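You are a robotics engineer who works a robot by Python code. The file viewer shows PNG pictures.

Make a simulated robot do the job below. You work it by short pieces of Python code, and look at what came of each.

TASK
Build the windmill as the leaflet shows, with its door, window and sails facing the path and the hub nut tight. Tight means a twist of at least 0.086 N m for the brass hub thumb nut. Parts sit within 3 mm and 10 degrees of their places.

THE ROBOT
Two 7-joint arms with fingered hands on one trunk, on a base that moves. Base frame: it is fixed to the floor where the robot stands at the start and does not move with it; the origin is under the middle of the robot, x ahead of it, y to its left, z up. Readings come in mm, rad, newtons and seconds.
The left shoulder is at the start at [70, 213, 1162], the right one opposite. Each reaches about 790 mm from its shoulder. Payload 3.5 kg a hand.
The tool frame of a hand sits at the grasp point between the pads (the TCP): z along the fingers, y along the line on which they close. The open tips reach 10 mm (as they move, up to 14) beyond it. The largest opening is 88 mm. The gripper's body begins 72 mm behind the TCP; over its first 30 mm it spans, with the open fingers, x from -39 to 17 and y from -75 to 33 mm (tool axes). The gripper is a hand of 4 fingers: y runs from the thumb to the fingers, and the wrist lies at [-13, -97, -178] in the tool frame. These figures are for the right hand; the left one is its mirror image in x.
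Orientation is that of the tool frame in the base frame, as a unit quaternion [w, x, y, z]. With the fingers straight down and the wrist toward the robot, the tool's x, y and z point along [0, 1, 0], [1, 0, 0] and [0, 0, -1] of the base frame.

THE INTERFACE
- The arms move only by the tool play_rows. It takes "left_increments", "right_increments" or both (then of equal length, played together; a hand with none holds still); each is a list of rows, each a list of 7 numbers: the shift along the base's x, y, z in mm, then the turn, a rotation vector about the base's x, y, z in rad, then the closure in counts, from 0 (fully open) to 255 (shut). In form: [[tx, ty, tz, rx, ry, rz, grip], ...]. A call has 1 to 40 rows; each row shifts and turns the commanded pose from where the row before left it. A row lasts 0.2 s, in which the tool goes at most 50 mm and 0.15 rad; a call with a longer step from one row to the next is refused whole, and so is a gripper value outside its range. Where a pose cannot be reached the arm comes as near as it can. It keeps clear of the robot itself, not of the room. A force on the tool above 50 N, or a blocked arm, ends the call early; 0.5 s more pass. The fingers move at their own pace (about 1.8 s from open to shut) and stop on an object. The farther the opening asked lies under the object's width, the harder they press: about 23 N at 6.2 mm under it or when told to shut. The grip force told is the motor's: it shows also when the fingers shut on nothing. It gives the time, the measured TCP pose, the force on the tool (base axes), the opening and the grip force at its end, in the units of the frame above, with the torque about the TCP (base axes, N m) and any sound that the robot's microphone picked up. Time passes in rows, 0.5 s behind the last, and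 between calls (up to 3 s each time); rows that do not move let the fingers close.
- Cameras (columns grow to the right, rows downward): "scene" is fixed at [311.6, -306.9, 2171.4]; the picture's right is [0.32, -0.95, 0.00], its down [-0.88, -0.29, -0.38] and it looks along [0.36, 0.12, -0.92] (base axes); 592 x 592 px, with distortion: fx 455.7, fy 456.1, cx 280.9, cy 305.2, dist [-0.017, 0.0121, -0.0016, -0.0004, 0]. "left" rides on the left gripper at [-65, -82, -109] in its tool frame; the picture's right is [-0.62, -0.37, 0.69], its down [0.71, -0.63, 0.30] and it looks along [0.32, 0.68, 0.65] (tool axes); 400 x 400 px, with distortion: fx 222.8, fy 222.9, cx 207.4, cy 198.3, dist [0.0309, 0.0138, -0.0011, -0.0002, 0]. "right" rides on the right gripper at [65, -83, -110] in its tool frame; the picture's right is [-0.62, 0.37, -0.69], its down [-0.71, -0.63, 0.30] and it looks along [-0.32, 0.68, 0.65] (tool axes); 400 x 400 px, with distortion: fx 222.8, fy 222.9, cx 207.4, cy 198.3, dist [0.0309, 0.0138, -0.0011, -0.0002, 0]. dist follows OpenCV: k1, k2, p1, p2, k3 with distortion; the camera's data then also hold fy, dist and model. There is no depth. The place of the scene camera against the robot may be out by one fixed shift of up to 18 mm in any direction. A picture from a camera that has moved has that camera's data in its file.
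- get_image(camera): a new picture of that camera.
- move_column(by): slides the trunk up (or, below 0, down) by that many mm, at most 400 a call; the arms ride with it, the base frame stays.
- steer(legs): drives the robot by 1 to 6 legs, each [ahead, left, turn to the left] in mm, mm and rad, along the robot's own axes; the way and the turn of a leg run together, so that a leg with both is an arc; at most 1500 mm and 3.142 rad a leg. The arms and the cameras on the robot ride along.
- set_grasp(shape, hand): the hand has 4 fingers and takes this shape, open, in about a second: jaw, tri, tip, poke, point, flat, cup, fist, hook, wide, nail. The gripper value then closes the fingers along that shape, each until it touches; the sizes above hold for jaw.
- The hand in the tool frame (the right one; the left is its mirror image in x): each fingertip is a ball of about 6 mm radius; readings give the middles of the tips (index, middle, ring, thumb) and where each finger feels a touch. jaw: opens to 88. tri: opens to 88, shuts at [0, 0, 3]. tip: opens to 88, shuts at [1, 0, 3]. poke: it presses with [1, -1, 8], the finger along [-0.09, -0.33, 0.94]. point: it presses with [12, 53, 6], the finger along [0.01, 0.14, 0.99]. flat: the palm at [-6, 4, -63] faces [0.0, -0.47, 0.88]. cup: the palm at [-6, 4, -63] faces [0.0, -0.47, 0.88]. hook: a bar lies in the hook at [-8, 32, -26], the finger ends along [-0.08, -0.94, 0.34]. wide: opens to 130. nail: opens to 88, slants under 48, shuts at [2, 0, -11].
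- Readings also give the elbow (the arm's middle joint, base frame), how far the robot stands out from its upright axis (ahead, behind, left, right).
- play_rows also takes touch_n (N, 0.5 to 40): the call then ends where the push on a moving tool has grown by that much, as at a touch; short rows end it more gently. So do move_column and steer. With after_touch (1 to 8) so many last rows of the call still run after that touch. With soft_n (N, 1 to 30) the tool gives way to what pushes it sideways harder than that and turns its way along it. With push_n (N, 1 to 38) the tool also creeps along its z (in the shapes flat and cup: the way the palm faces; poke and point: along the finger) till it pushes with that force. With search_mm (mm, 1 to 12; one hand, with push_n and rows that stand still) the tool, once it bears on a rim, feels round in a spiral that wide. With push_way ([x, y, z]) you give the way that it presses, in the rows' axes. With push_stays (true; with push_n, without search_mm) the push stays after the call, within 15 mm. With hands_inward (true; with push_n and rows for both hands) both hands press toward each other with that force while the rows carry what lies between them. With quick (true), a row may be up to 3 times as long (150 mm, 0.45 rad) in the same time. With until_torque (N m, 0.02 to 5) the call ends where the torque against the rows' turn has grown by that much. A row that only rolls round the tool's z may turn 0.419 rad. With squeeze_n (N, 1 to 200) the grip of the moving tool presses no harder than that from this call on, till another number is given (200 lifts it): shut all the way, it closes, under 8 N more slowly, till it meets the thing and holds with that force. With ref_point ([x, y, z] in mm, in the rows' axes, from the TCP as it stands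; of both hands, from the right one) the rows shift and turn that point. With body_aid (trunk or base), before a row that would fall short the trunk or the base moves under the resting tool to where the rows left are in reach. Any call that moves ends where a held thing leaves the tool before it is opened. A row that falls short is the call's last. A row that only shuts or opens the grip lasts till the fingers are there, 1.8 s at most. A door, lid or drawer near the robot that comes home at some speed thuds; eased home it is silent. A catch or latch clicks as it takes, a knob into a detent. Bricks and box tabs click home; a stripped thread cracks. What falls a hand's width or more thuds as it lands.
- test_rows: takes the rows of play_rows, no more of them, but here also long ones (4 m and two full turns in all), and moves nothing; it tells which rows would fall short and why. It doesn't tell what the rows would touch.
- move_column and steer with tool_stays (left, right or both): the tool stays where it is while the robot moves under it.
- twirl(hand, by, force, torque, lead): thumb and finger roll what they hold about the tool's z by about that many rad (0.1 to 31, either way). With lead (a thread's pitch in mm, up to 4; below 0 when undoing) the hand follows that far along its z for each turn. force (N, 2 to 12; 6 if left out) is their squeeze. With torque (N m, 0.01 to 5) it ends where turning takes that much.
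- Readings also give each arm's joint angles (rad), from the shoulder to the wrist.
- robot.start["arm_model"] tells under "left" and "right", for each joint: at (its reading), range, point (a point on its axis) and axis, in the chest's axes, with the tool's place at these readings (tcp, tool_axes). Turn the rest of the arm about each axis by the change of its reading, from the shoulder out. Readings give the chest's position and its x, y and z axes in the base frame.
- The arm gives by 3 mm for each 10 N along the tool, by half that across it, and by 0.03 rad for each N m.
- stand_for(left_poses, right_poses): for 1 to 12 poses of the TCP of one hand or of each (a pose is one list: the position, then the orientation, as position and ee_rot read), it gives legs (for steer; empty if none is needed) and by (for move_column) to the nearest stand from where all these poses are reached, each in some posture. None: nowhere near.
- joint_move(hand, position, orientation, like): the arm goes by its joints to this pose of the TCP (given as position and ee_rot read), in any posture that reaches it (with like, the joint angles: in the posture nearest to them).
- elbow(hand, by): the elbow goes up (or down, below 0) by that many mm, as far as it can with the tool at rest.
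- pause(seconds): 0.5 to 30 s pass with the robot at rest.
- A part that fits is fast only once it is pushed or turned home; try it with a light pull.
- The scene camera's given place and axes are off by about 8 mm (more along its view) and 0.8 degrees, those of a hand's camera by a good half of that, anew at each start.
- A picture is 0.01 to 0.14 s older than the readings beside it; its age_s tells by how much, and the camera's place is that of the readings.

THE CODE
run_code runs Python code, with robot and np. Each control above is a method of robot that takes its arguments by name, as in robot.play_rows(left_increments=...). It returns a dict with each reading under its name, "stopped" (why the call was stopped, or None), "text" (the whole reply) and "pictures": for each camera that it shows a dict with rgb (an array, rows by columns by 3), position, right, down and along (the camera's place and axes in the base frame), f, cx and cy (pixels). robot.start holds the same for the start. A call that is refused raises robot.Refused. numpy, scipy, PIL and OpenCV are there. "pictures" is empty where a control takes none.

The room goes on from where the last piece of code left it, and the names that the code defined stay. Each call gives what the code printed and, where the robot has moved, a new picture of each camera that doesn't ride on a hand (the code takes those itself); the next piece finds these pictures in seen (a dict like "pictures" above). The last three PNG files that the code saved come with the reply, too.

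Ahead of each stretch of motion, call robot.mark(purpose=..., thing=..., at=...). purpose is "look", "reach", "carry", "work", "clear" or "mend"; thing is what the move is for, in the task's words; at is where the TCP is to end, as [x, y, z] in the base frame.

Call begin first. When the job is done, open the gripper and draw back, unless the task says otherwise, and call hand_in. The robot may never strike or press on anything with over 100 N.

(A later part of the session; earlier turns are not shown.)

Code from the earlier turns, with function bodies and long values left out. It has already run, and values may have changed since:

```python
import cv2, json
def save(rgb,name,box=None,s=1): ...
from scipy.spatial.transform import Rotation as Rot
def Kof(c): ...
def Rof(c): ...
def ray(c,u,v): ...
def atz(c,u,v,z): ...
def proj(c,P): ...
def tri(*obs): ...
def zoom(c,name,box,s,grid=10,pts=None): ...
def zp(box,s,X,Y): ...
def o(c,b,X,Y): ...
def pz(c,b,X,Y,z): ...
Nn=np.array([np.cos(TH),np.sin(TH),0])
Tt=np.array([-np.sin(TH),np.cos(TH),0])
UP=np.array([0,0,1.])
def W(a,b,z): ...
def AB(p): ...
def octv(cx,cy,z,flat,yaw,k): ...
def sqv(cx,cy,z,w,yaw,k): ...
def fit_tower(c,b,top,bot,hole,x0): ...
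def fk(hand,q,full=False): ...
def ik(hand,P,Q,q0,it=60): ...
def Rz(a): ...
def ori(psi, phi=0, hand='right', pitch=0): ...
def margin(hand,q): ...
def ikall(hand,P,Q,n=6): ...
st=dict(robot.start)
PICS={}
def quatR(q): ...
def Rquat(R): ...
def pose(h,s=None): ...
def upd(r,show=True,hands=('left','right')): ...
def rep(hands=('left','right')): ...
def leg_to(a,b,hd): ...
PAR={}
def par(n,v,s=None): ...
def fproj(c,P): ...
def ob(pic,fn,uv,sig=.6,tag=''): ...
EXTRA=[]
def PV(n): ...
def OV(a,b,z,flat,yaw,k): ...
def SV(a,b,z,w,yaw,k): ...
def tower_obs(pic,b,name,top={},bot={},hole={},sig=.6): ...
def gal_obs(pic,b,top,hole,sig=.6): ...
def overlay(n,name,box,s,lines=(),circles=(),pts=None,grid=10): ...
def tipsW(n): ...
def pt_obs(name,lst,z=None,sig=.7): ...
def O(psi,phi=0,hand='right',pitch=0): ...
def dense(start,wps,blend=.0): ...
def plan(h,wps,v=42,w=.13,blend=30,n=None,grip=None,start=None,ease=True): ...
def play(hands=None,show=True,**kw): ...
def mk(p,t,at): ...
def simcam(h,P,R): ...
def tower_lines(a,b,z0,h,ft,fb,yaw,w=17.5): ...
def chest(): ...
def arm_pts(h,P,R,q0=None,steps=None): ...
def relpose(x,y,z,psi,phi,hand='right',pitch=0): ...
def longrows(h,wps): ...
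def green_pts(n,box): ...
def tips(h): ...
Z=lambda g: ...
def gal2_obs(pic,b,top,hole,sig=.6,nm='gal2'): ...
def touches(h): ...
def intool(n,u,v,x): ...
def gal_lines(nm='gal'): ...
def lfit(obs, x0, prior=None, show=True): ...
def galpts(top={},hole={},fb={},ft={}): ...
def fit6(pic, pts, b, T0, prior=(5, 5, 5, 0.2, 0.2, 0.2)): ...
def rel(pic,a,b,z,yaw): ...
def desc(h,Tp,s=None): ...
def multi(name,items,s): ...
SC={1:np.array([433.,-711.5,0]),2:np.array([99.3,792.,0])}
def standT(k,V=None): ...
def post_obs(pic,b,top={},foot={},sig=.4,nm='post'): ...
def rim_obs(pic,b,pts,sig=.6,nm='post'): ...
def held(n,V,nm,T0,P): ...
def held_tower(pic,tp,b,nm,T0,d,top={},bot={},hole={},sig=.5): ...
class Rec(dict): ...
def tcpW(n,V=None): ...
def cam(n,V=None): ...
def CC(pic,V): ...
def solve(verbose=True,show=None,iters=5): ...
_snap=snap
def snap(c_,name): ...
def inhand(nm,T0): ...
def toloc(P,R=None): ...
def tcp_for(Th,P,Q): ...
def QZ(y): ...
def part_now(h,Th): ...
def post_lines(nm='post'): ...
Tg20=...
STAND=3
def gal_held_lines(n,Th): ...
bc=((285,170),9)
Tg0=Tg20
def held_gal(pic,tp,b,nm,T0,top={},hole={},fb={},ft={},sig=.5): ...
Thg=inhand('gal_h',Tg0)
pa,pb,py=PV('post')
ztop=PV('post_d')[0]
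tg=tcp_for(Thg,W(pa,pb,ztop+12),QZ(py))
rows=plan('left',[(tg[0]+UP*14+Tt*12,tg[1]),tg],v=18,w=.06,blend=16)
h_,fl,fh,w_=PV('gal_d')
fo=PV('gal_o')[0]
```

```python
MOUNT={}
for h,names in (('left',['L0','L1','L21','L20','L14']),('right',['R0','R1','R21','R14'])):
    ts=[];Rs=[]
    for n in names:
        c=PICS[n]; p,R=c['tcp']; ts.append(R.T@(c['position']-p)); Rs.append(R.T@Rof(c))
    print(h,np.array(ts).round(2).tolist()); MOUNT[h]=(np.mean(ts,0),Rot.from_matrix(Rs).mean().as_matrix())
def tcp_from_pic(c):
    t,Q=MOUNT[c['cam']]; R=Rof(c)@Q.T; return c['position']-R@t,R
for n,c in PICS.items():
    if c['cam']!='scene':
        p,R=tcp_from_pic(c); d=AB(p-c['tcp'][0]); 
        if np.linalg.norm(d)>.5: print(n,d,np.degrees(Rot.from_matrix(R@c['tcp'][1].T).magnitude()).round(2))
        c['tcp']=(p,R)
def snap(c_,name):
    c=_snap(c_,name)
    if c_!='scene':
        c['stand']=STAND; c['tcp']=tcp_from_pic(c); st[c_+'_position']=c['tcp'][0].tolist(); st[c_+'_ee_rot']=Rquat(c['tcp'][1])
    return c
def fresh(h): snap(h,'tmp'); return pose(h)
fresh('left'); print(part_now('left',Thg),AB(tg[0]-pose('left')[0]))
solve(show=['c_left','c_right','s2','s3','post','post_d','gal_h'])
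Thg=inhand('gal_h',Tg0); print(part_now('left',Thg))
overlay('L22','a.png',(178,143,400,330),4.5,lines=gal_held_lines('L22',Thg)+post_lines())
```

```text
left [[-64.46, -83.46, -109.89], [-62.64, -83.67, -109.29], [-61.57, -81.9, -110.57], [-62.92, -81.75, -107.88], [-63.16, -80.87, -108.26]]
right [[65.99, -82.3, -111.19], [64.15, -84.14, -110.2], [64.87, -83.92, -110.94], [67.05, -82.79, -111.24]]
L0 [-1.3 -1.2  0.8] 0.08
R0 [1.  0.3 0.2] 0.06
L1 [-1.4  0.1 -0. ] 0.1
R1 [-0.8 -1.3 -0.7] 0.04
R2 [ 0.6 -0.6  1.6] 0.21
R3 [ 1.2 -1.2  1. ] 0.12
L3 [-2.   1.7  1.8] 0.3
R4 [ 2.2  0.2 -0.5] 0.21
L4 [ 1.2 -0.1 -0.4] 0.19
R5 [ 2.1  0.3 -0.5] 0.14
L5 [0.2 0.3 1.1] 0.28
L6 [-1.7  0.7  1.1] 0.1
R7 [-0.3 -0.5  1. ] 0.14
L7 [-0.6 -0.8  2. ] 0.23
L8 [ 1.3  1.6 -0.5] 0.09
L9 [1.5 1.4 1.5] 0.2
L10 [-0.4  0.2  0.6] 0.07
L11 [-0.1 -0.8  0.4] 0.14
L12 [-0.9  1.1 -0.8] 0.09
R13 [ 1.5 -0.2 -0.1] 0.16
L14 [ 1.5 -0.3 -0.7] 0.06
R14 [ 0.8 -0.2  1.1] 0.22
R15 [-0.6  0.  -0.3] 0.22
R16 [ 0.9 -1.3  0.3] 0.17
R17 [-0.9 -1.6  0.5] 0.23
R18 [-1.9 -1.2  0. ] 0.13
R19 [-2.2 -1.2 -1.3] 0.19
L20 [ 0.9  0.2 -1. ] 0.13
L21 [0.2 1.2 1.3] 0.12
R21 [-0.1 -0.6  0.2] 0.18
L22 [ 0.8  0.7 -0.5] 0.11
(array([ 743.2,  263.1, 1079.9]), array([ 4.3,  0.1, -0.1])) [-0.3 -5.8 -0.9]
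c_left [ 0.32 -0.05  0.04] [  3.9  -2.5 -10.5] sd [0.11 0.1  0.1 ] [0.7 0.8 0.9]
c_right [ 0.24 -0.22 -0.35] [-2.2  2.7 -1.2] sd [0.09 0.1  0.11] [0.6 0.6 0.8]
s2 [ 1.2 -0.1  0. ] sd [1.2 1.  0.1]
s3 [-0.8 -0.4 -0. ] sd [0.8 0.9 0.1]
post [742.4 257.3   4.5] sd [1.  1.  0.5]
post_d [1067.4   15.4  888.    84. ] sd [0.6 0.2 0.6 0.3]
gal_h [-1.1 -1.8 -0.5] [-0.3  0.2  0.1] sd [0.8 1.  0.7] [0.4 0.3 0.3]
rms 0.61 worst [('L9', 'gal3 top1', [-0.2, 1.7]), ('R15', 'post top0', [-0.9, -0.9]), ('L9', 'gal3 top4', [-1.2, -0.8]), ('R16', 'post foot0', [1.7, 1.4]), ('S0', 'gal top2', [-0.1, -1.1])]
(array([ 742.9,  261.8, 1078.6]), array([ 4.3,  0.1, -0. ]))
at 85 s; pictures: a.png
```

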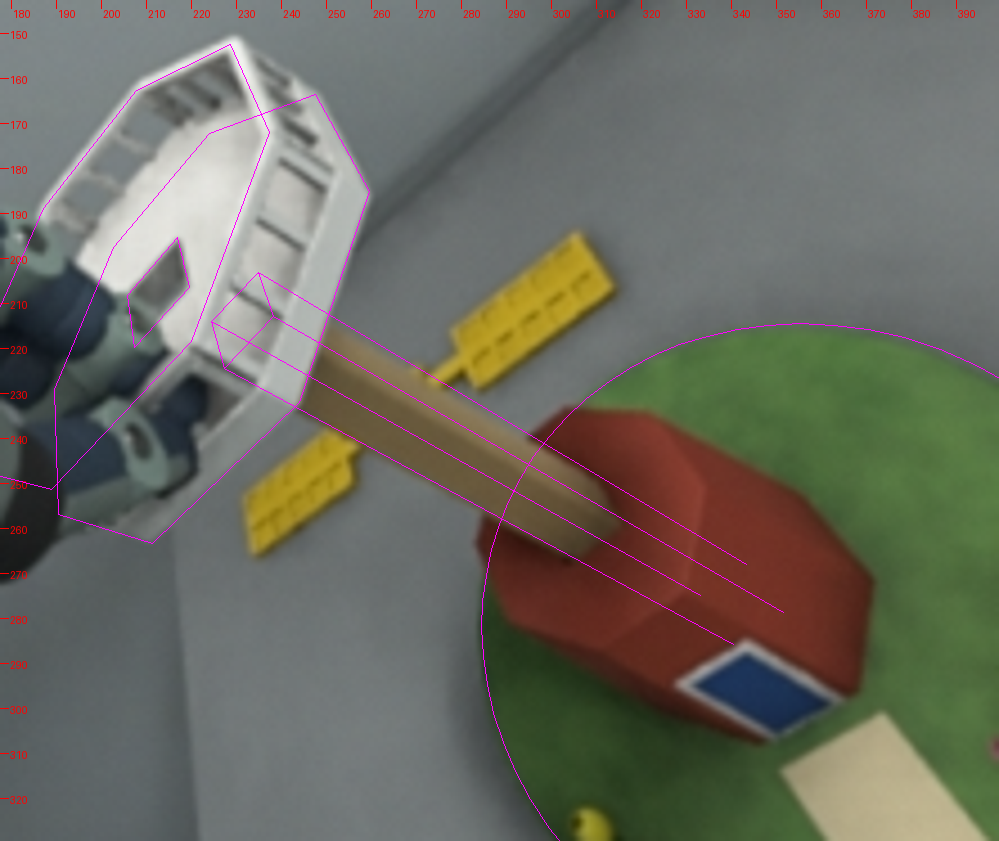

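```python
print(robot.test_rows(left_increments=[[*map(float,tg[0]-pose('left')[0]),0,0,0,255]]+[[0,0,-13,0,0,0,255]]*10)['text'])
print(AB(st['left_elbow']))
DIFF={'L0':[-1.3,-1.2,.8],'R0':[1,.3,.2],'L1':[-1.4,.1,0],'R1':[-.8,-1.3,-.7],'R2':[.6,-.6,1.6],'R3':[1.2,-1.2,1],'L3':[-2,1.7,1.8],'R4':[2.2,.2,-.5],'L4':[1.2,-.1,-.4],'R5':[2.1,.3,-.5],'L5':[.2,.3,1.1],'L7':[-.6,-.8,2],'L8':[1.3,1.6,-.5],'L9':[1.5,1.4,1.5],'R15':[-.6,0,-.3],'R16':[.9,-1.3,.3],'R18':[-1.9,-1.2,0],'L21':[.2,1.2,1.3],'R21':[-.1,-.6,.2]}
for n in PAR:
    if n.startswith('p_'): PAR[n]['s'][3:]=1.2
solve(show=['c_left','c_right','post','post_d','gal_h'])
X=np.array([DIFF[n] for n in DIFF if 'p_'+n in PAR]); Y=np.array([AB(PV('p_'+n)[3:]) for n in DIFF if 'p_'+n in PAR])
X=X-X.mean(0); print('slope',(X*Y).sum()/(X*X).sum(),'corr',np.corrcoef(X.ravel(),Y.ravel())[0,1],'rms',Y.std())
for n in DIFF:
    if 'p_'+n in PAR: print(n,DIFF[n],AB(PV('p_'+n)[3:]),PAR['p_'+n]['sd'][3:])
```

```text
every row is in reach
left fingertips at the last pose, as now bent (base frame): [[626.0, 396.0, 962.0], [621.0, 409.0, 962.0], [595.0, 410.0, 1015.0], [619.0, 401.0, 962.0]]
[ 453.2  416.9 1394.1]
c_left [ 0.28 -0.06  0.08] [  3.9  -2.6 -10.1] sd [0.12 0.12 0.11] [1.  1.  1.1]
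c_right [ 0.14 -0.2  -0.35] [-2.6  2.2 -1.3] sd [0.11 0.11 0.12] [0.8 0.8 1. ]
post [742.6 257.3   4.5] sd [1.2 1.2 0.5]
post_d [1067.3   15.4  887.8   84.1] sd [0.7 0.2 0.6 0.3]
gal_h [-1.  -1.7 -0.4] [-0.2  0.2  0.1] sd [1.  1.1 0.9] [0.4 0.4 0.3]
rms 0.59 worst [('L9', 'gal3 top1', [-0.2, 1.6]), ('R15', 'post top0', [-0.7, -0.8]), ('L9', 'gal3 top4', [-1.2, -0.7]), ('L9', 'gal3 top5', [1.0, 0.5]), ('R16', 'post foot0', [1.7, 1.3])]
slope -0.18417011904431702 corr -0.41764273502464044 rms 0.4671877966666389
L0 [-1.3, -1.2, 0.8] [ 0.4  0.2 -0.1] [1. 1. 1.]
R0 [1, 0.3, 0.2] [ 0.2  0.3 -0.1] [0.9 0.8 0.9]
L1 [-1.4, 0.1, 0] [-0.5 -0.4  0.1] [0.8 0.8 0.8]
R1 [-0.8, -1.3, -0.7] [ 0.9 -0.1  0.3] [0.9 0.9 1.1]
R2 [0.6, -0.6, 1.6] [ 0.6 -0.  -0. ] [0.7 0.8 1. ]
R3 [1.2, -1.2, 1] [ 0.2  0.8 -0.8] [0.7 0.7 0.8]
L3 [-2, 1.7, 1.8] [-0.2 -1.1  0.3] [0.7 0.7 0.9]
R4 [2.2, 0.2, -0.5] [-1.   0.2  0. ] [0.7 0.7 0.7]
R5 [2.1, 0.3, -0.5] [0.  0.  0.2] [1.2 1.2 0.7]
L5 [0.2, 0.3, 1.1] [-0.7  0.6  0.4] [0.7 0.7 0.7]
L7 [-0.6, -0.8, 2] [ 0.   0.  -0.6] [1.2 1.2 0.8]
L8 [1.3, 1.6, -0.5] [-0.  -0.   1.2] [1.2 1.2 0.7]
L9 [1.5, 1.4, 1.5] [-0.  -0.  -0.4] [1.2 1.2 0.6]
R15 [-0.6, 0, -0.3] [ 0.6 -0.3  0.2] [0.8 0.9 0.9]
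R16 [0.9, -1.3, 0.3] [-0.8  0.2  0.1] [0.8 0.8 0.7]
R18 [-1.9, -1.2, 0] [ 1.   0.2 -0.6] [0.9 0.8 0.9]
L21 [0.2, 1.2, 1.3] [-0.3 -0.5  0.3] [1.  1.  0.8]
R21 [-0.1, -0.6, 0.2] [-0.   0.2 -0.2] [1. 1. 1.]
at 85 s; pictures: scene
```

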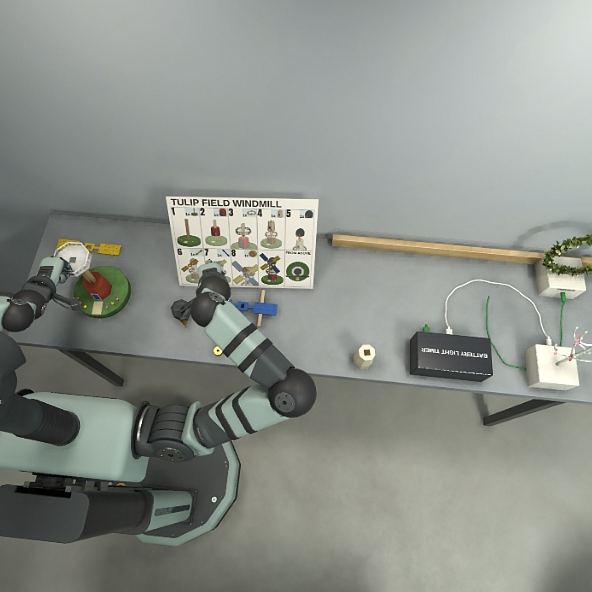

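```python
for n in PAR:
    if n.startswith('p_'): PAR[n]['s'][3:]=.7
def snap(c_,name):
    c=_snap(c_,name)
    if c_!='scene':
        c['stand']=STAND; pr_=c['tcp'][0]; c['tcp']=tcp_from_pic(c); d=(pr_-c['tcp'][0])/2
        c['position']=c['position']+d; c['tcp']=(c['tcp'][0]+d,c['tcp'][1])
        if name!='tmp': par('p_'+name,[0]*6,[.002]*3+[.7]*3)
    return c
par('p_L22',[0]*6,[.002]*3+[.8]*3)
zoom(PICS['L22'],'a.png',(235,195,335,295),10)
zoom(PICS['L22'],'b.png',(275,205,400,400),5.5)
```

```text
at 85 s; pictures: a.png, b.png
```

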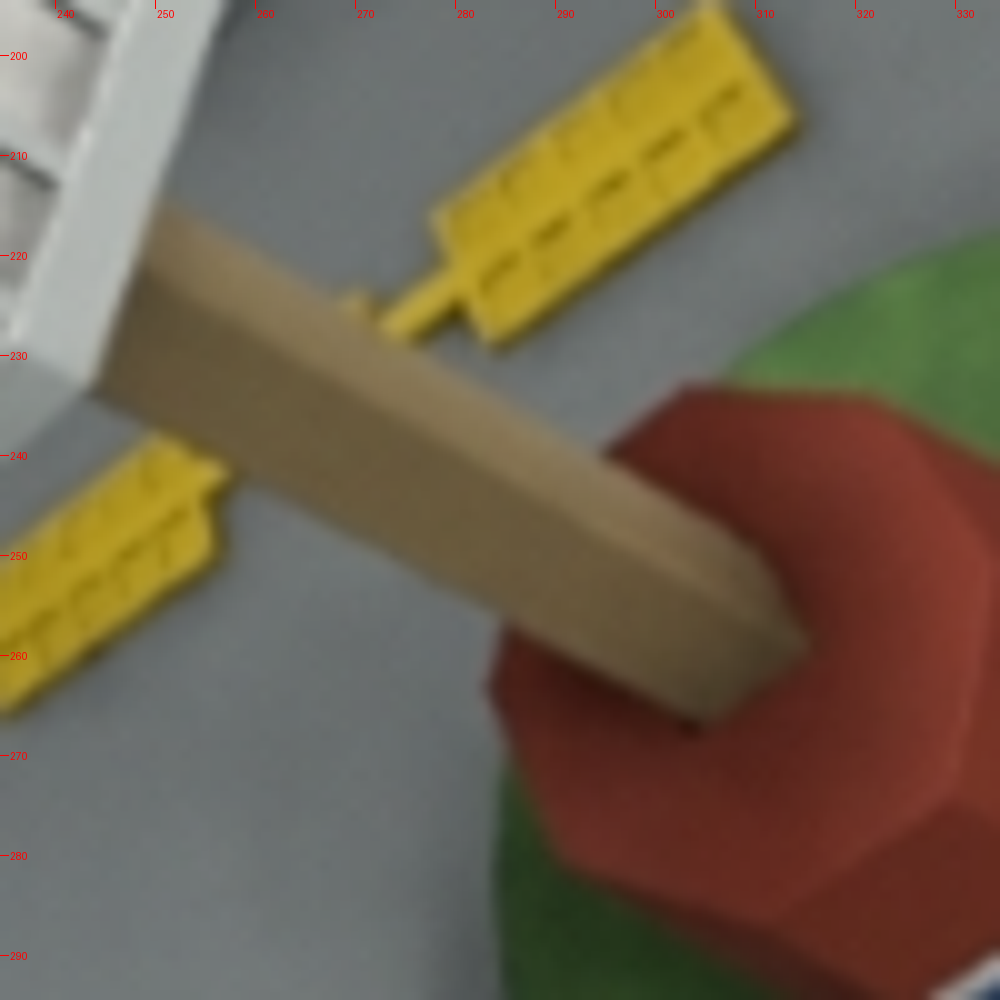

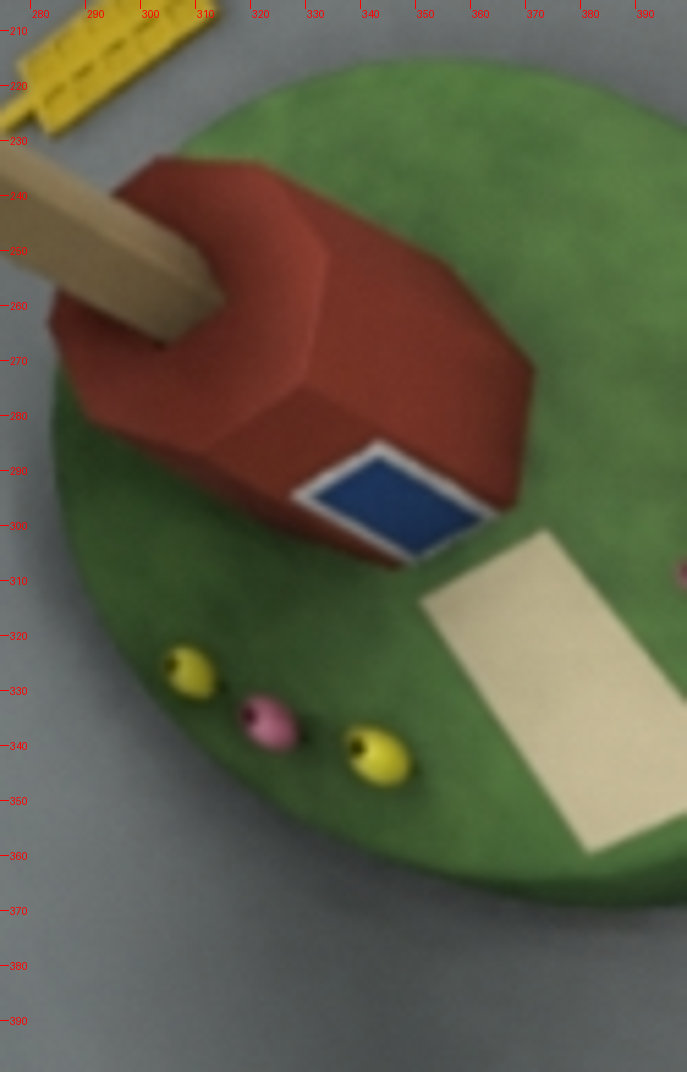

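```python
def line_obs(pic,b,fa,fb_,pts,sig=.5):
    for p in pts:
        uv=zp(*b,*p); c0=PICS[pic]; xn=cv2.undistortPoints(np.array([[uv]],float),Kof(c0),np.array(c0['dist'],float))[0,0]
        def e(V,xn=xn):
            c=CC(pic,V); d=c['right']*xn[0]+c['down']*xn[1]+c['along']; n_=np.cross(fa(V)-c['position'],fb_(V)-c['position'])
            return d@n_/np.linalg.norm(n_)*c['f']/sig
        EXTRA.append(e)
def post_edge(pic,b,k,pts,sig=.5):
    line_obs(pic,b,lambda V:SV(V['post'][0],V['post'][1],900,V['post_w'][0],V['post'][2],k),lambda V:SV(V['post'][0],V['post'][1],1060,V['post_w'][0],V['post'][2],k),pts,sig)
par('post_w',[15.6],[1.])
ba=((235,195),10); bb=((275,205),5.5)
post_edge('L22',ba,3,[(165,198),(320,290),(500,392),(720,522)]); post_edge('L22',ba,1,[(100,398),(230,468),(480,600),(660,700)]); post_edge('L22',ba,2,[(150,268),(350,390),(600,528)],.8)
post_edge('L21',bc,1,[(215,328),(380,455),(500,545)]); post_edge('L21',bc,3,[(330,228),(500,370),(640,485)],.8)
def red_on(pic,b,top={},bot={}):
    for k,p in top.items(): ob(pic,lambda V,k=k:OV(V['post'][0]+V['red_p'][0],V['post'][1]+V['red_p'][1],V['post_d'][2]+V['red_d'][0],V['red_d'][1],V['post'][2]+V['red_p'][2],k),zp(*b,*p),.6,'red on post%d'%k)
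    for k,p in bot.items(): ob(pic,lambda V,k=k:OV(V['post'][0]+V['red_p'][0],V['post'][1]+V['red_p'][1],V['post_d'][2],V['red_d'][2],V['post'][2]+V['red_p'][2],k),zp(*b,*p),.6,'red foot%d'%k)
red_on('L22',ba,{7:(688,382),6:(870,396),1:(484,688),2:(555,865),3:(762,925),4:(950,798)}); red_on('L22',bb,bot={5:(538,370),4:(517,507),6:(447,261)})
pt_obs('path FL',[('L22',bb,417,601)]); pt_obs('path FR',[('L22',bb,546,528)]); pt_obs('path NL',[('L22',bb,589,856)])
rim_obs('L22',bb,[(250,103),(440,58),(640,100),(52,440),(100,620),(250,775),(450,862),(620,880)],.7)
held_gal('L22','L22',((178,143),7),'gal_h',Tg0,{7:(213,136),6:(365,66),5:(420,205),4:(303,530),0:(64,333)},{3:(279,368),2:(294,447)},{5:(578,303),4:(466,628),6:(497,148)},{4:(410,600),5:(524,263)})
solve(show=['c_left','s3','post','post_d','post_w','gal_h','p_L22','p_L21'])
Thg=inhand('gal_h',Tg0); now=desc('left',Thg,tcpW('L22')); print(now,'offset',now[0][:2]-PV('post')[:2])
```

```text
c_left [ 0.26 -0.17  0.11] [  4.4  -2.7 -11. ] sd [0.11 0.1  0.09] [0.8 0.9 0.9]
s3 [-0.5 -0.5 -0. ] sd [0.9 1.  0.1]
post [742.6 257.7   4.2] sd [1.1 1.  0.4]
post_d [1067.6   15.4  888.1   84. ] sd [0.6 0.2 0.6 0.2]
post_w [15.2] sd [0.2]
gal_h [-1.4 -2.5 -0.8] [-0.   0.3  0.1] sd [0.8 1.  0.7] [0.3 0.3 0.2]
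p_L22 [-0.04 -0.01  0.01] [-0.2 -1.  -0.4] sd [0.1  0.1  0.11] [0.6 0.6 0.6]
p_L21 [ 0.12  0.06 -0.  ] [0.2 0.4 0.3] sd [0.1  0.1  0.11] [0.6 0.5 0.6]
rms 0.61 worst [('L9', 'gal3 top1', [-0.1, 1.6]), ('R15', 'post top0', [-0.9, -0.8]), ('L9', 'gal3 top4', [-1.2, -0.7]), ('L21', 'post top2', [0.8, -0.6]), ('L9', 'gal3 top5', [0.9, 0.6])]
(array([ 742.2,  260.4, 1078.3]), array([4.4, 0.2, 0.2])) offset [-0.4  2.7]
at 85 s; pictures: none, as the robot has not moved
```

```python
d=W(.4,-2.7,-5.5)
play(left=[[*map(float,d/2),0,0,0,255]]*2); snap('left','L23'); print(part_now('left',Thg),desc('left',Thg,tcpW('L23')))
def post_lines(nm='post'):
    a,b,y=PV(nm); z1,w,z0,rad=PV('post_d')
    return [[SV(a,b,z1,w,y,k) for k in range(5)]]+[[SV(a,b,z1,w,y,k),SV(a,b,z0+64,w,y,k)] for k in (1,2,3)]+[[W(a+rad*np.cos(t),b+rad*np.sin(t),z0) for t in np.linspace(0,6.284,60)]]+[[OV(a,b,z0+64,PV('red_d')[1],y,k) for k in range(9)]]
overlay('L23','a.png',(195,180,335,295),8,lines=gal_held_lines('L23',Thg)+post_lines())
```

```text
t 85.7 stopped: None | robot [218.9, 139.2, 0.239] [244.6  86.4] chest z 1160.5
  left AB [ 696.   253.  1089.4] F [ 0.5  0.2 -0.1] T [-0.01, 0.06, 0.0] w 0.0 gf 21.8 q [2.642, 0.45, 0.976, 2.442, 1.255, 0.286, 0.403]
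   left_touch [[-7.4, 1.9, -0.1], [7.3, 0.9, 3.2], None, [2.1, -0.9, 0.2]]
  >> ['left_touch: [[-7.4, 1.9, -0.1], [7.3, 0.9, 3.2], -, [2.1, -0.9, 0.2]]', "left joints allow a turn about the tool's z of: [3.491, -3.491]"]
(array([ 741.8,  256.4, 1073.5]), array([4.4, 0.3, 0.3])) (array([ 742.5,  257.2, 1073.4]), array([4.3, 0.3, 0.3]))
at 86 s; pictures: scene, a.png
```

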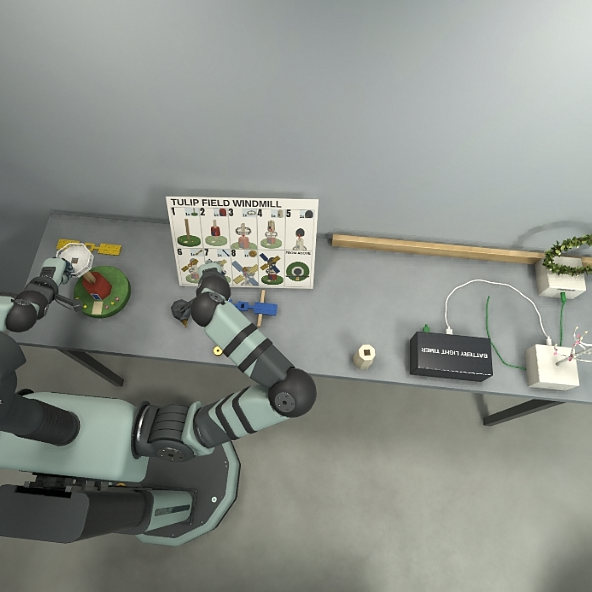

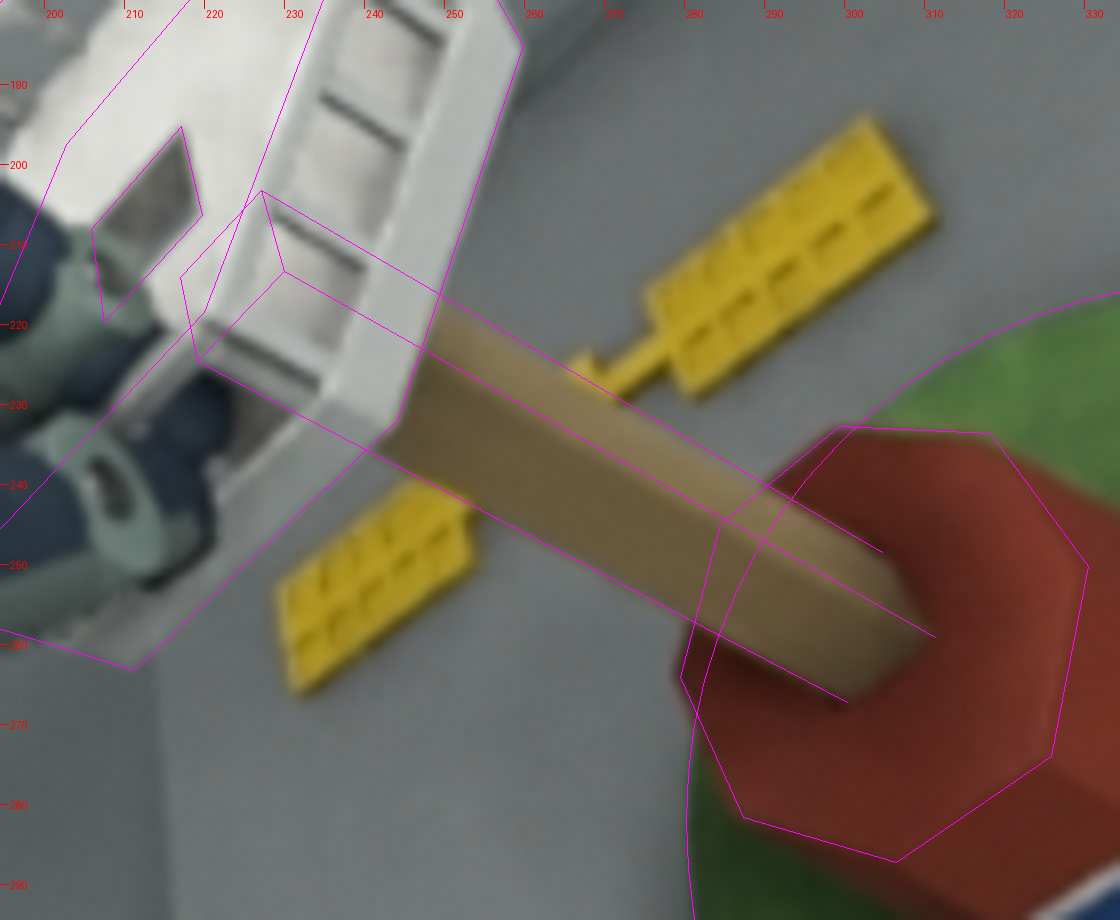

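```python
play(left=[[0,0,-2,0,0,0,255]]*9,touch_n=1.5); snap('left','L24'); print(desc('left',Thg,tcpW('L24')))
overlay('L24','a.png',(165,140,335,295),6.5,lines=gal_held_lines('L24',Thg)+post_lines())
```

```text
t 88.2 stopped: stopped in row 9 (left hand): the force on the tool changed by as much as was asked; the commanded pose now lies on the row's line, as far along as the tool got | robot [218.9, 139.2, 0.239] [244.6  86.4] chest z 1161.6
  left AB [ 696.3  253.8 1073.1] F [ 0.   1.3 -0.4] T [0.0, 0.01, 0.01] w 0.0 gf 22.0 q [2.639, 0.394, 0.904, 2.457, 1.201, 0.342, 0.452]
   left_touch [[-7.0, 2.4, 0.1], [6.9, 1.5, 2.8], None, [1.9, -1.3, 0.5]]
  >> ['left_touch: [[-7.0, 2.4, 0.1], [6.9, 1.5, 2.8], -, [1.9, -1.3, 0.5]]', "left joints allow a turn about the tool's z of: [3.491, -3.491]", "stopped in row 9 (left hand): the force on the tool changed by as much as was asked; the commanded pose now lies on the row's line, as far along as the tool got"]
(array([ 743.1,  257.3, 1057.2]), array([4.3, 0.2, 0.3]))
at 88 s; pictures: scene, a.png
```

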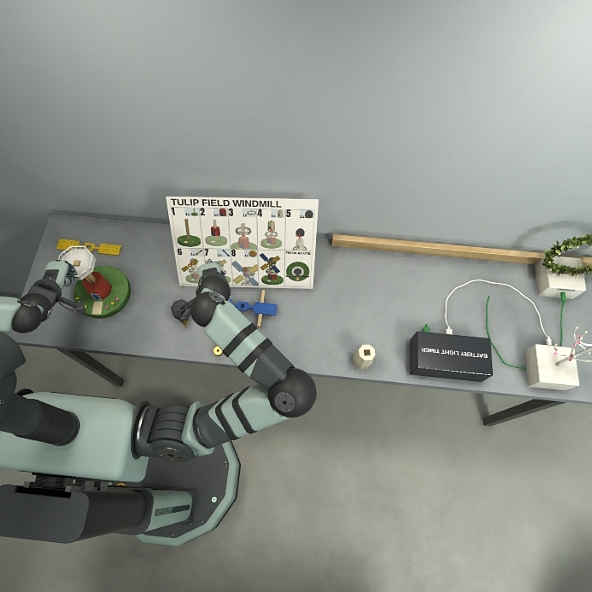

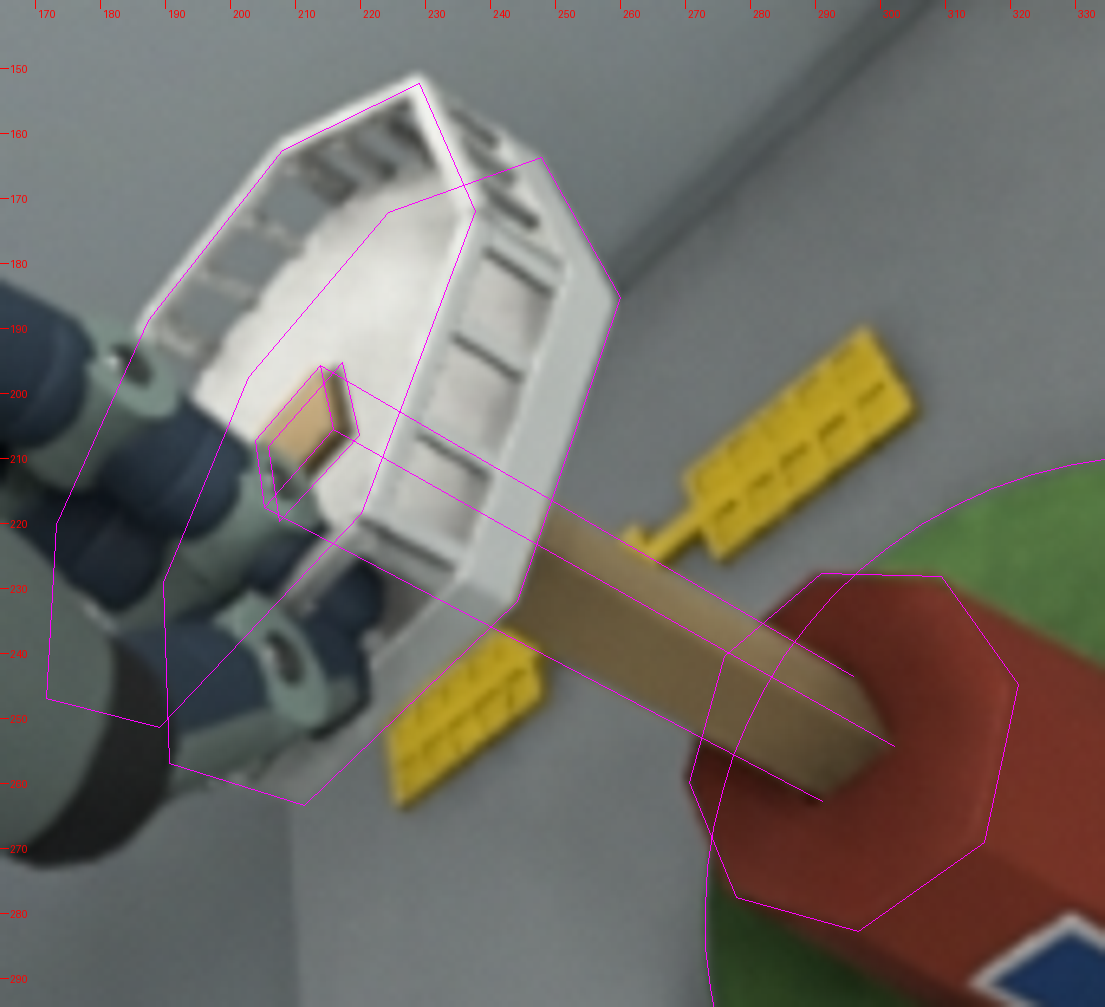

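```python
play(left=[[0,0,-5,0,0,0,255]]*11,touch_n=3); snap('left','L25'); print(desc('left',Thg,tcpW('L25')))
overlay('L25','a.png',(115,110,335,295),5,lines=gal_held_lines('L25',Thg)+post_lines())
```

```text
t 91.5 stopped: None | robot [218.9, 139.2, 0.237] [244.6  86.4] chest z 1161.5
  left AB [ 695.5  253.3 1017.4] F [ 2.  -0.6 -0.2] T [-0.01, -0.04, 0.03] w 0.0 gf 22.3 q [2.485, 0.272, 0.813, 2.485, 1.213, 0.541, 0.625]
   left_touch [[-6.7, 2.0, 1.7], [6.6, 0.8, 4.3], None, [2.1, -1.3, 0.1]]
  >> ['left_touch: [[-6.7, 2.0, 1.7], [6.6, 0.8, 4.3], -, [2.1, -1.3, 0.1]]', "left joints allow a turn about the tool's z of: [0.175, -3.316]"]
(array([ 742. ,  257. , 1001.2]), array([4.4, 0.1, 0.2]))
at 92 s; pictures: scene, a.png
```

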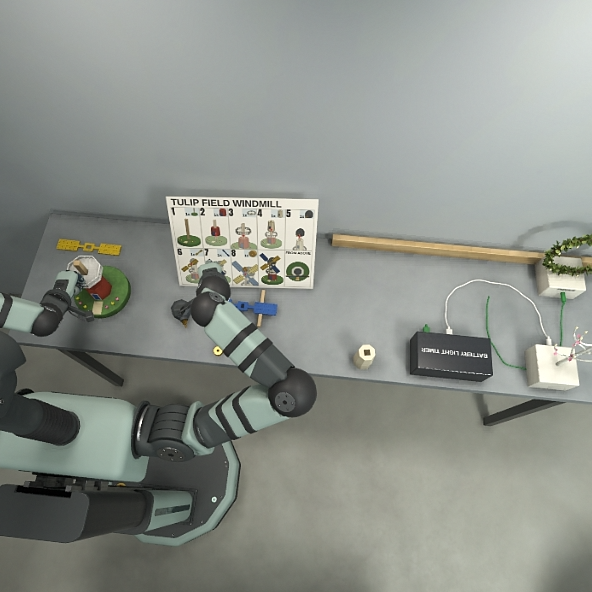

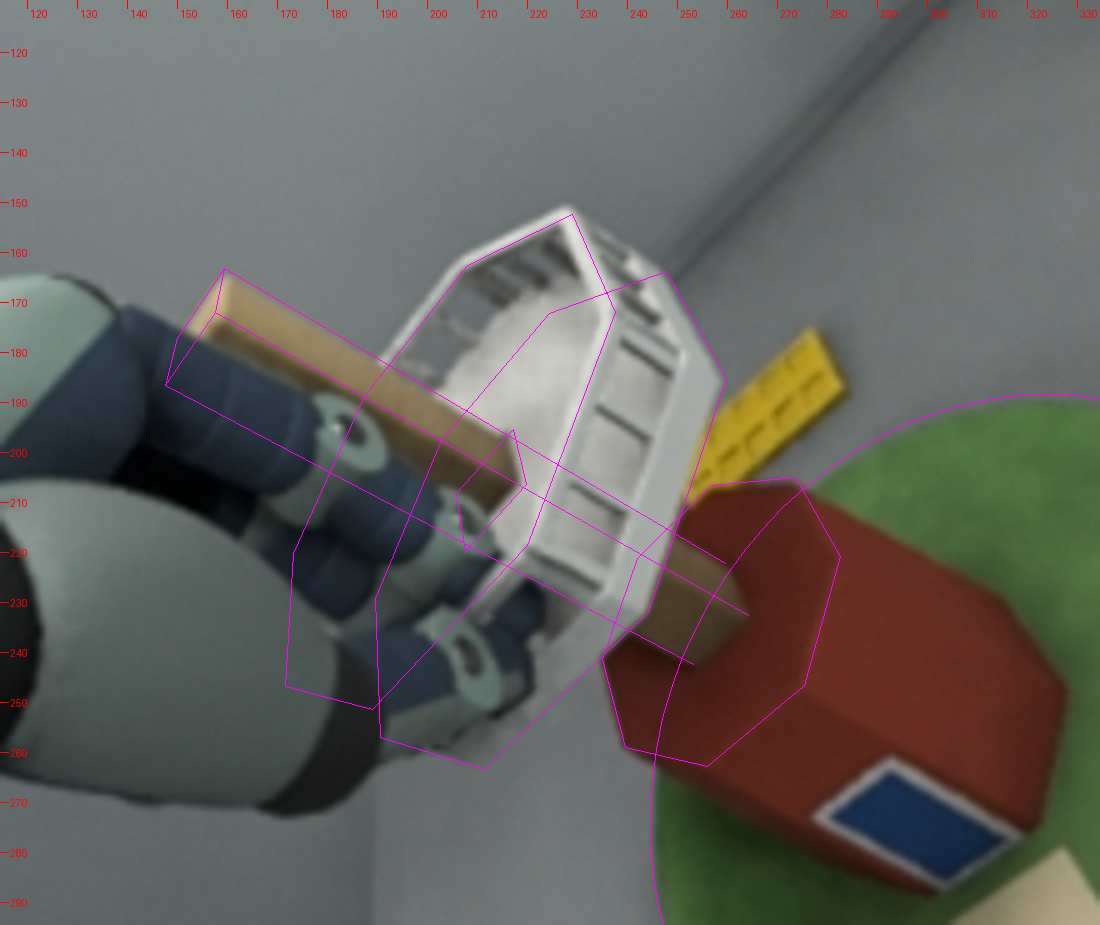

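```python
d=W(.7,0,-5)
play(left=[[*map(float,d),0,0,0,255]]+[[0,0,-5,0,0,0,255]]*7+[[0,0,-2,0,0,0,255]]*5,touch_n=3); snap('left','L26'); print(desc('left',Thg,tcpW('L26')))
overlay('L26','a.png',(115,110,335,295),5,lines=gal_held_lines('L26',Thg)+post_lines())
```

```text
t 95.1 stopped: stopped in row 13 (left hand): the force on the tool changed by as much as was asked; the commanded pose now lies on the row's line, as far along as the tool got | robot [218.9, 139.2, 0.239] [244.6  86.4] chest z 1161.7
  left AB [697.1 253.5 967.7] F [-0.5  0.6  1.9] T [0.01, -0.01, 0.01] w 0.0 gf 21.8 q [2.356, 0.119, 0.681, 2.457, 1.18, 0.703, 0.771]
   left_touch [[-6.9, 2.6, 1.1], [7.2, 1.4, 3.3], None, [1.9, -0.9, -0.1]]
  >> ['left_touch: [[-6.9, 2.6, 1.1], [7.2, 1.4, 3.3], -, [1.9, -0.9, -0.1]]', "left joints allow a turn about the tool's z of: [0.175, -3.316]", "stopped in row 13 (left hand): the force on the tool changed by as much as was asked; the commanded pose now lies on the row's line, as far along as the tool got"]
(array([743.1, 257.6, 952.4]), array([4.3, 0.2, 0.2]))
at 95 s; pictures: scene, a.png
```

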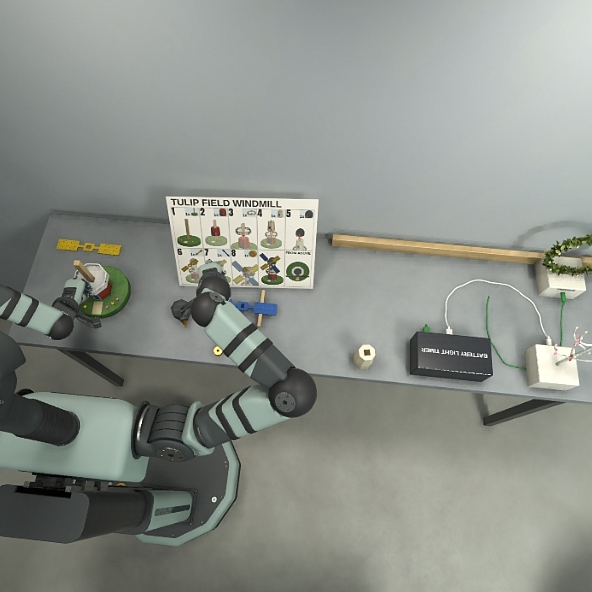

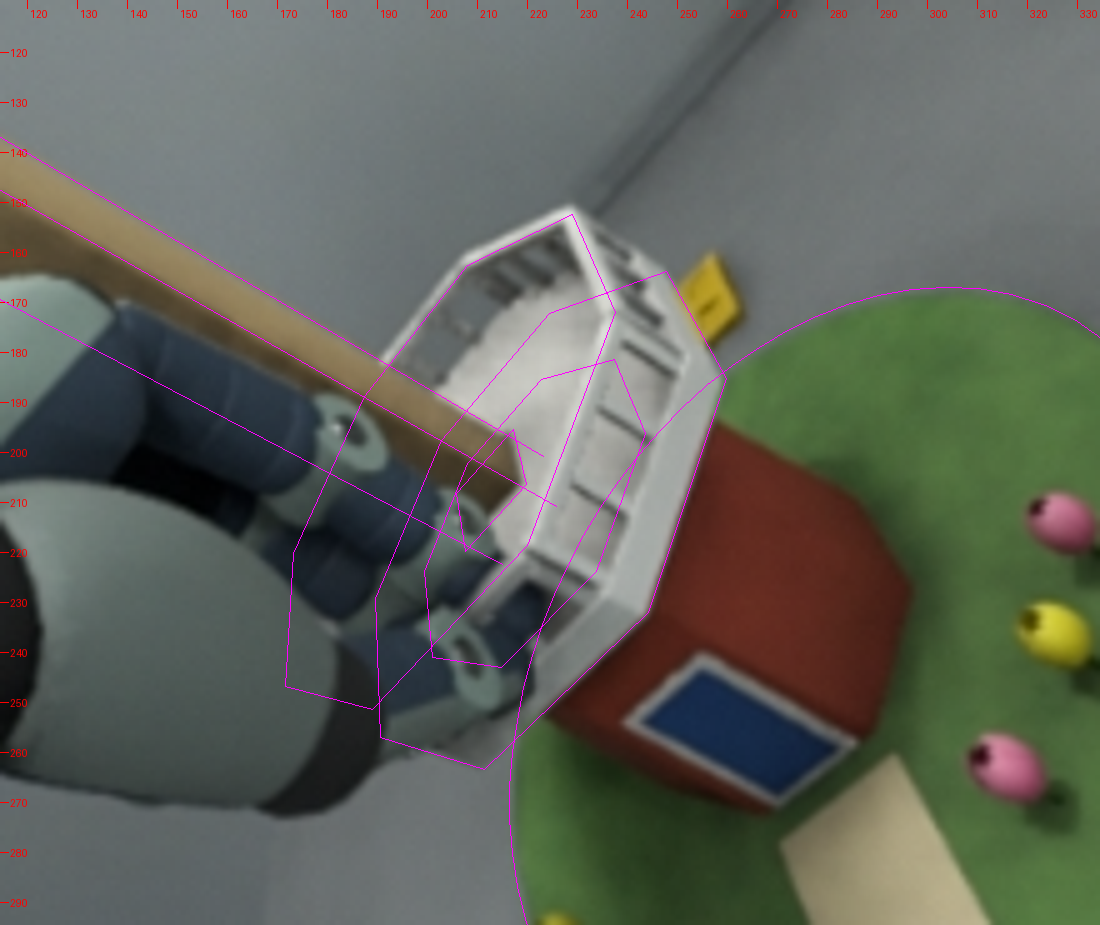

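```python
p,R=pose('left'); w2=(W(655,262,1030),O(25,0,'left'))
mk('clear','white gallery',w2[0])
play(left=[Z(188)],show=False); print(st['left_gripper_width'],tips('left'))
rows=plan('left',[(p+UP*22-Nn*4,R),(p+UP*45-Nn*22,R),w2],v=22,w=.1,blend=16,grip=188)
t=robot.test_rows(left_increments=rows)['text']; print(t)
zoom(PICS['R21'],'a.png',(10,145,100,220),12)
zoom(PICS['R16'],'b.png',(50,185,110,240),14)
zoom(PICS['R0'],'c.png',(12,62,78,132),14)
```

```text
23.4 [[ 714.2  248.3  969.5]
 [ 713.2  262.9  968.1]
 [ 673.7  268.9 1011.2]
 [ 679.5  250.9  959.2]]
left hand would fall short: row 3 (row 3: joint 4 at its end (1 is at the shoulder); short by 19.0 mm and 0.017 rad; another posture of the arm reaches the last pose; with body_aid the robot looks for a place from which the rows are in reach)
left fingertips at the last pose, as now bent (base frame): [[597.0, 408.0, 1028.0], [589.0, 419.0, 1027.0], [562.0, 415.0, 1078.0], [565.0, 391.0, 1029.0]]
at 97 s; pictures: scene, a.png, b.png, c.png
```

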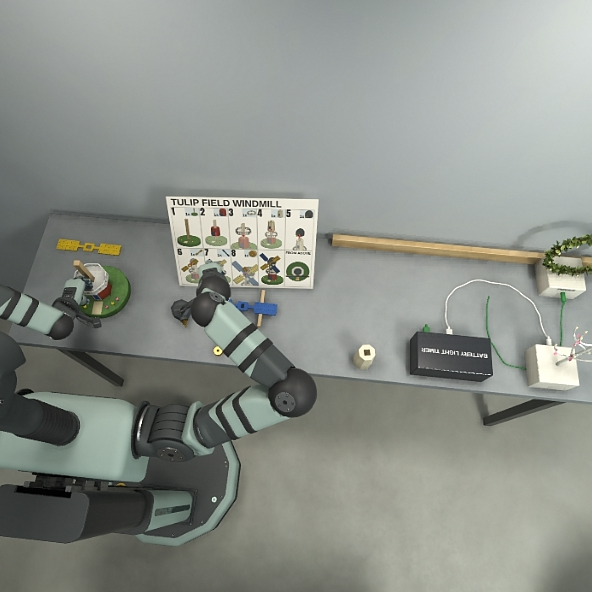

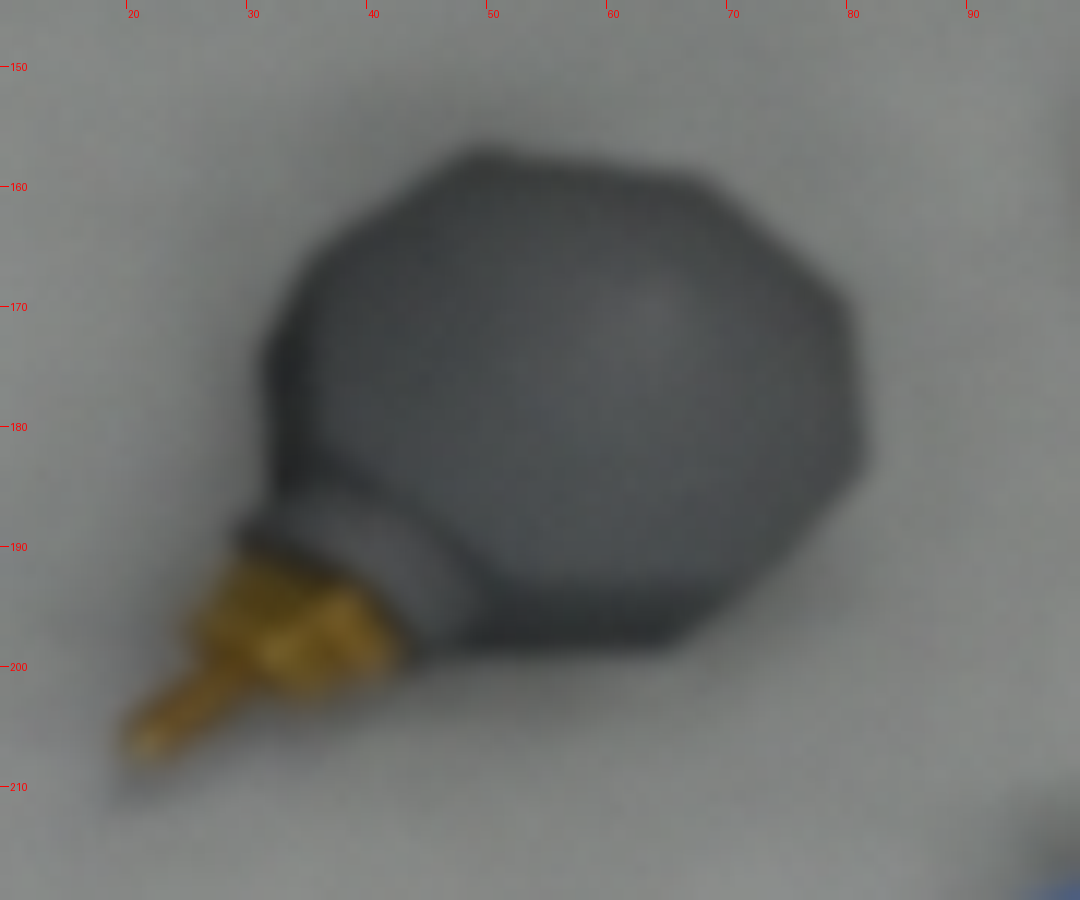

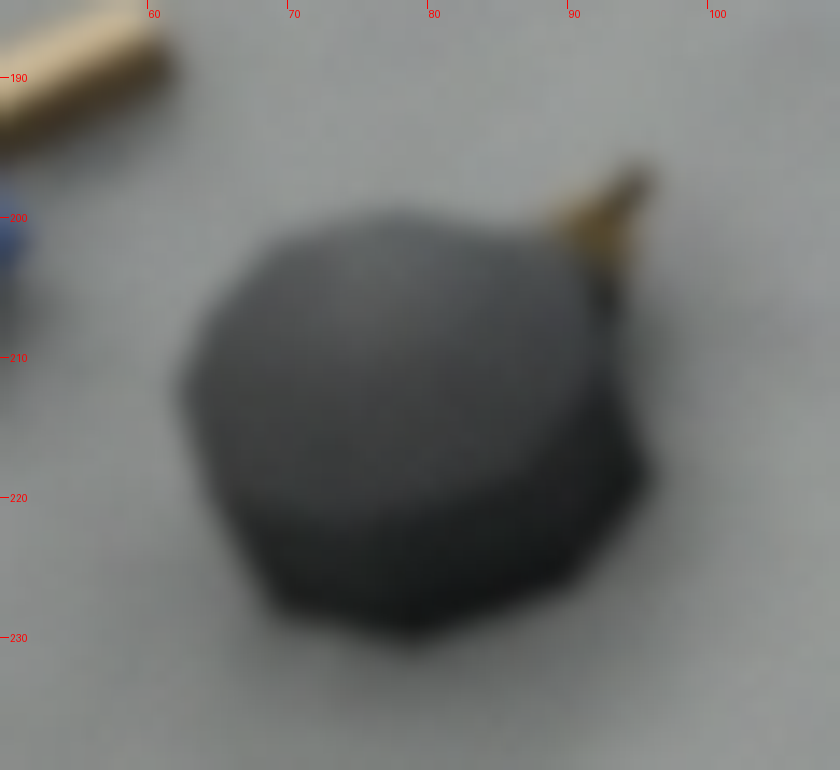

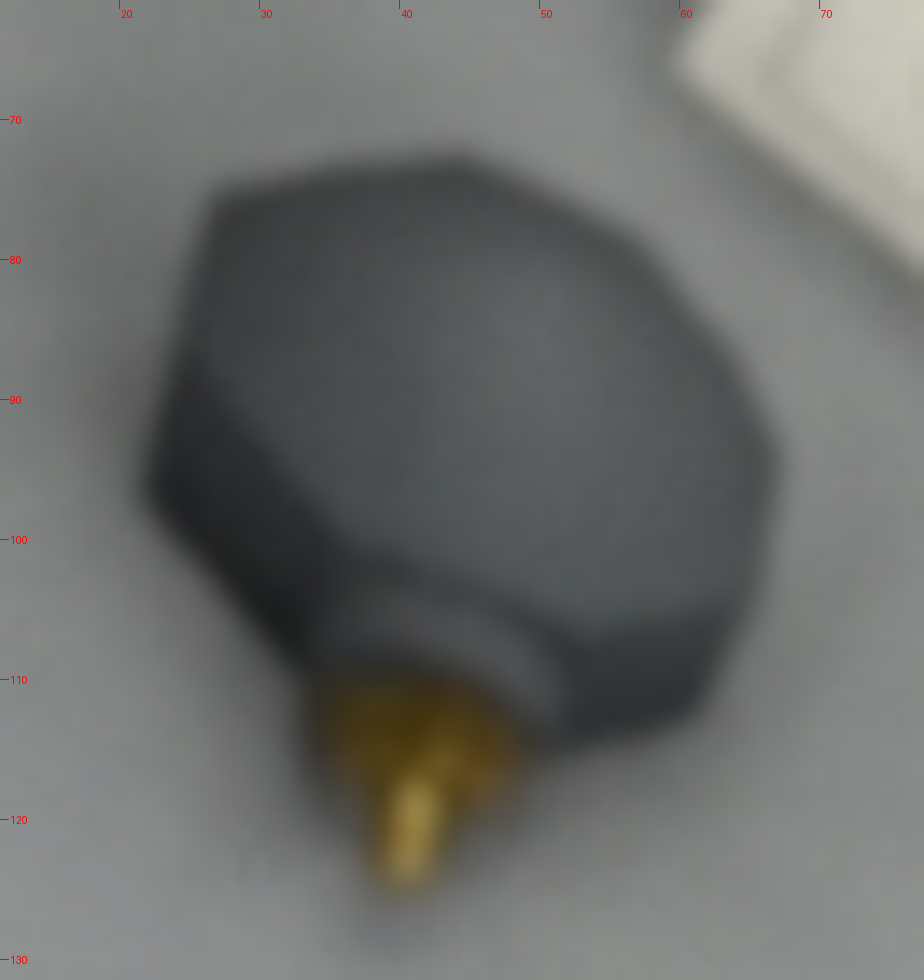

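```python
rows=plan('left',[(p+UP*24,R),(W(682,258,1015),O(14,0,'left',8)),w2],v=22,w=.1,blend=16,grip=188)
t=robot.test_rows(left_increments=rows)['text']; print(t); assert 'every' in t
play(left=rows)
mk('reach','cream upper tower and cap',W(611,-558,935))
r=upd(robot.steer(legs=[leg_to(185,-345,0)]))
STAND=4; par('s4',[0,0,0],[1.5,1.5,.1]); SC[4]=np.array(st['robot x, y, heading'][:2]+[0.])
snap('left','L27'); snap('right','R27'); save(np.hstack([PICS['L27']['rgb'],PICS['R27']['rgb']]),'c.png',s=2)
```

```text
every row is in reach
left fingertips at the last pose, as now bent (base frame): [[597.0, 408.0, 1028.0], [589.0, 419.0, 1027.0], [562.0, 416.0, 1078.0], [565.0, 391.0, 1029.0]]
t 98.7 stopped: None | robot [218.9, 139.2, 0.239] [244.6  86.4] chest z 1161.7
  left AB [ 655.4  262.6 1031.3] F [ 0.1 -0.4  0.4] T [0.03, 0.04, -0.02] w 23.0 gf 0.1 q [2.655, 0.337, 0.831, 2.409, 1.105, -0.009, 0.665]
  >> ["left joints allow a turn about the tool's z of: [3.84, -3.142]"]
t 102.0 stopped: None | robot [259.2, -294.7, 0.226] [ 186.3 -345.5] chest z 1162.3
  left AB [ 597.3 -177.2 1030.5] F [-0.7 -0.9 -0.9] T [0.02, 0.0, -0.02] w 23.0 gf 0.0 q [2.655, 0.335, 0.831, 2.41, 1.105, -0.009, 0.667]
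  right AB [ 612.  -577.  1136.2] F [ 0.8 -0.3  0.9] T [0.04, -0.02, 0.02] w 83.4 gf 0.1 q [2.758, 1.026, 1.0, 2.171, 1.161, -0.29, -0.726]
at 102 s; pictures: scene, c.png
```

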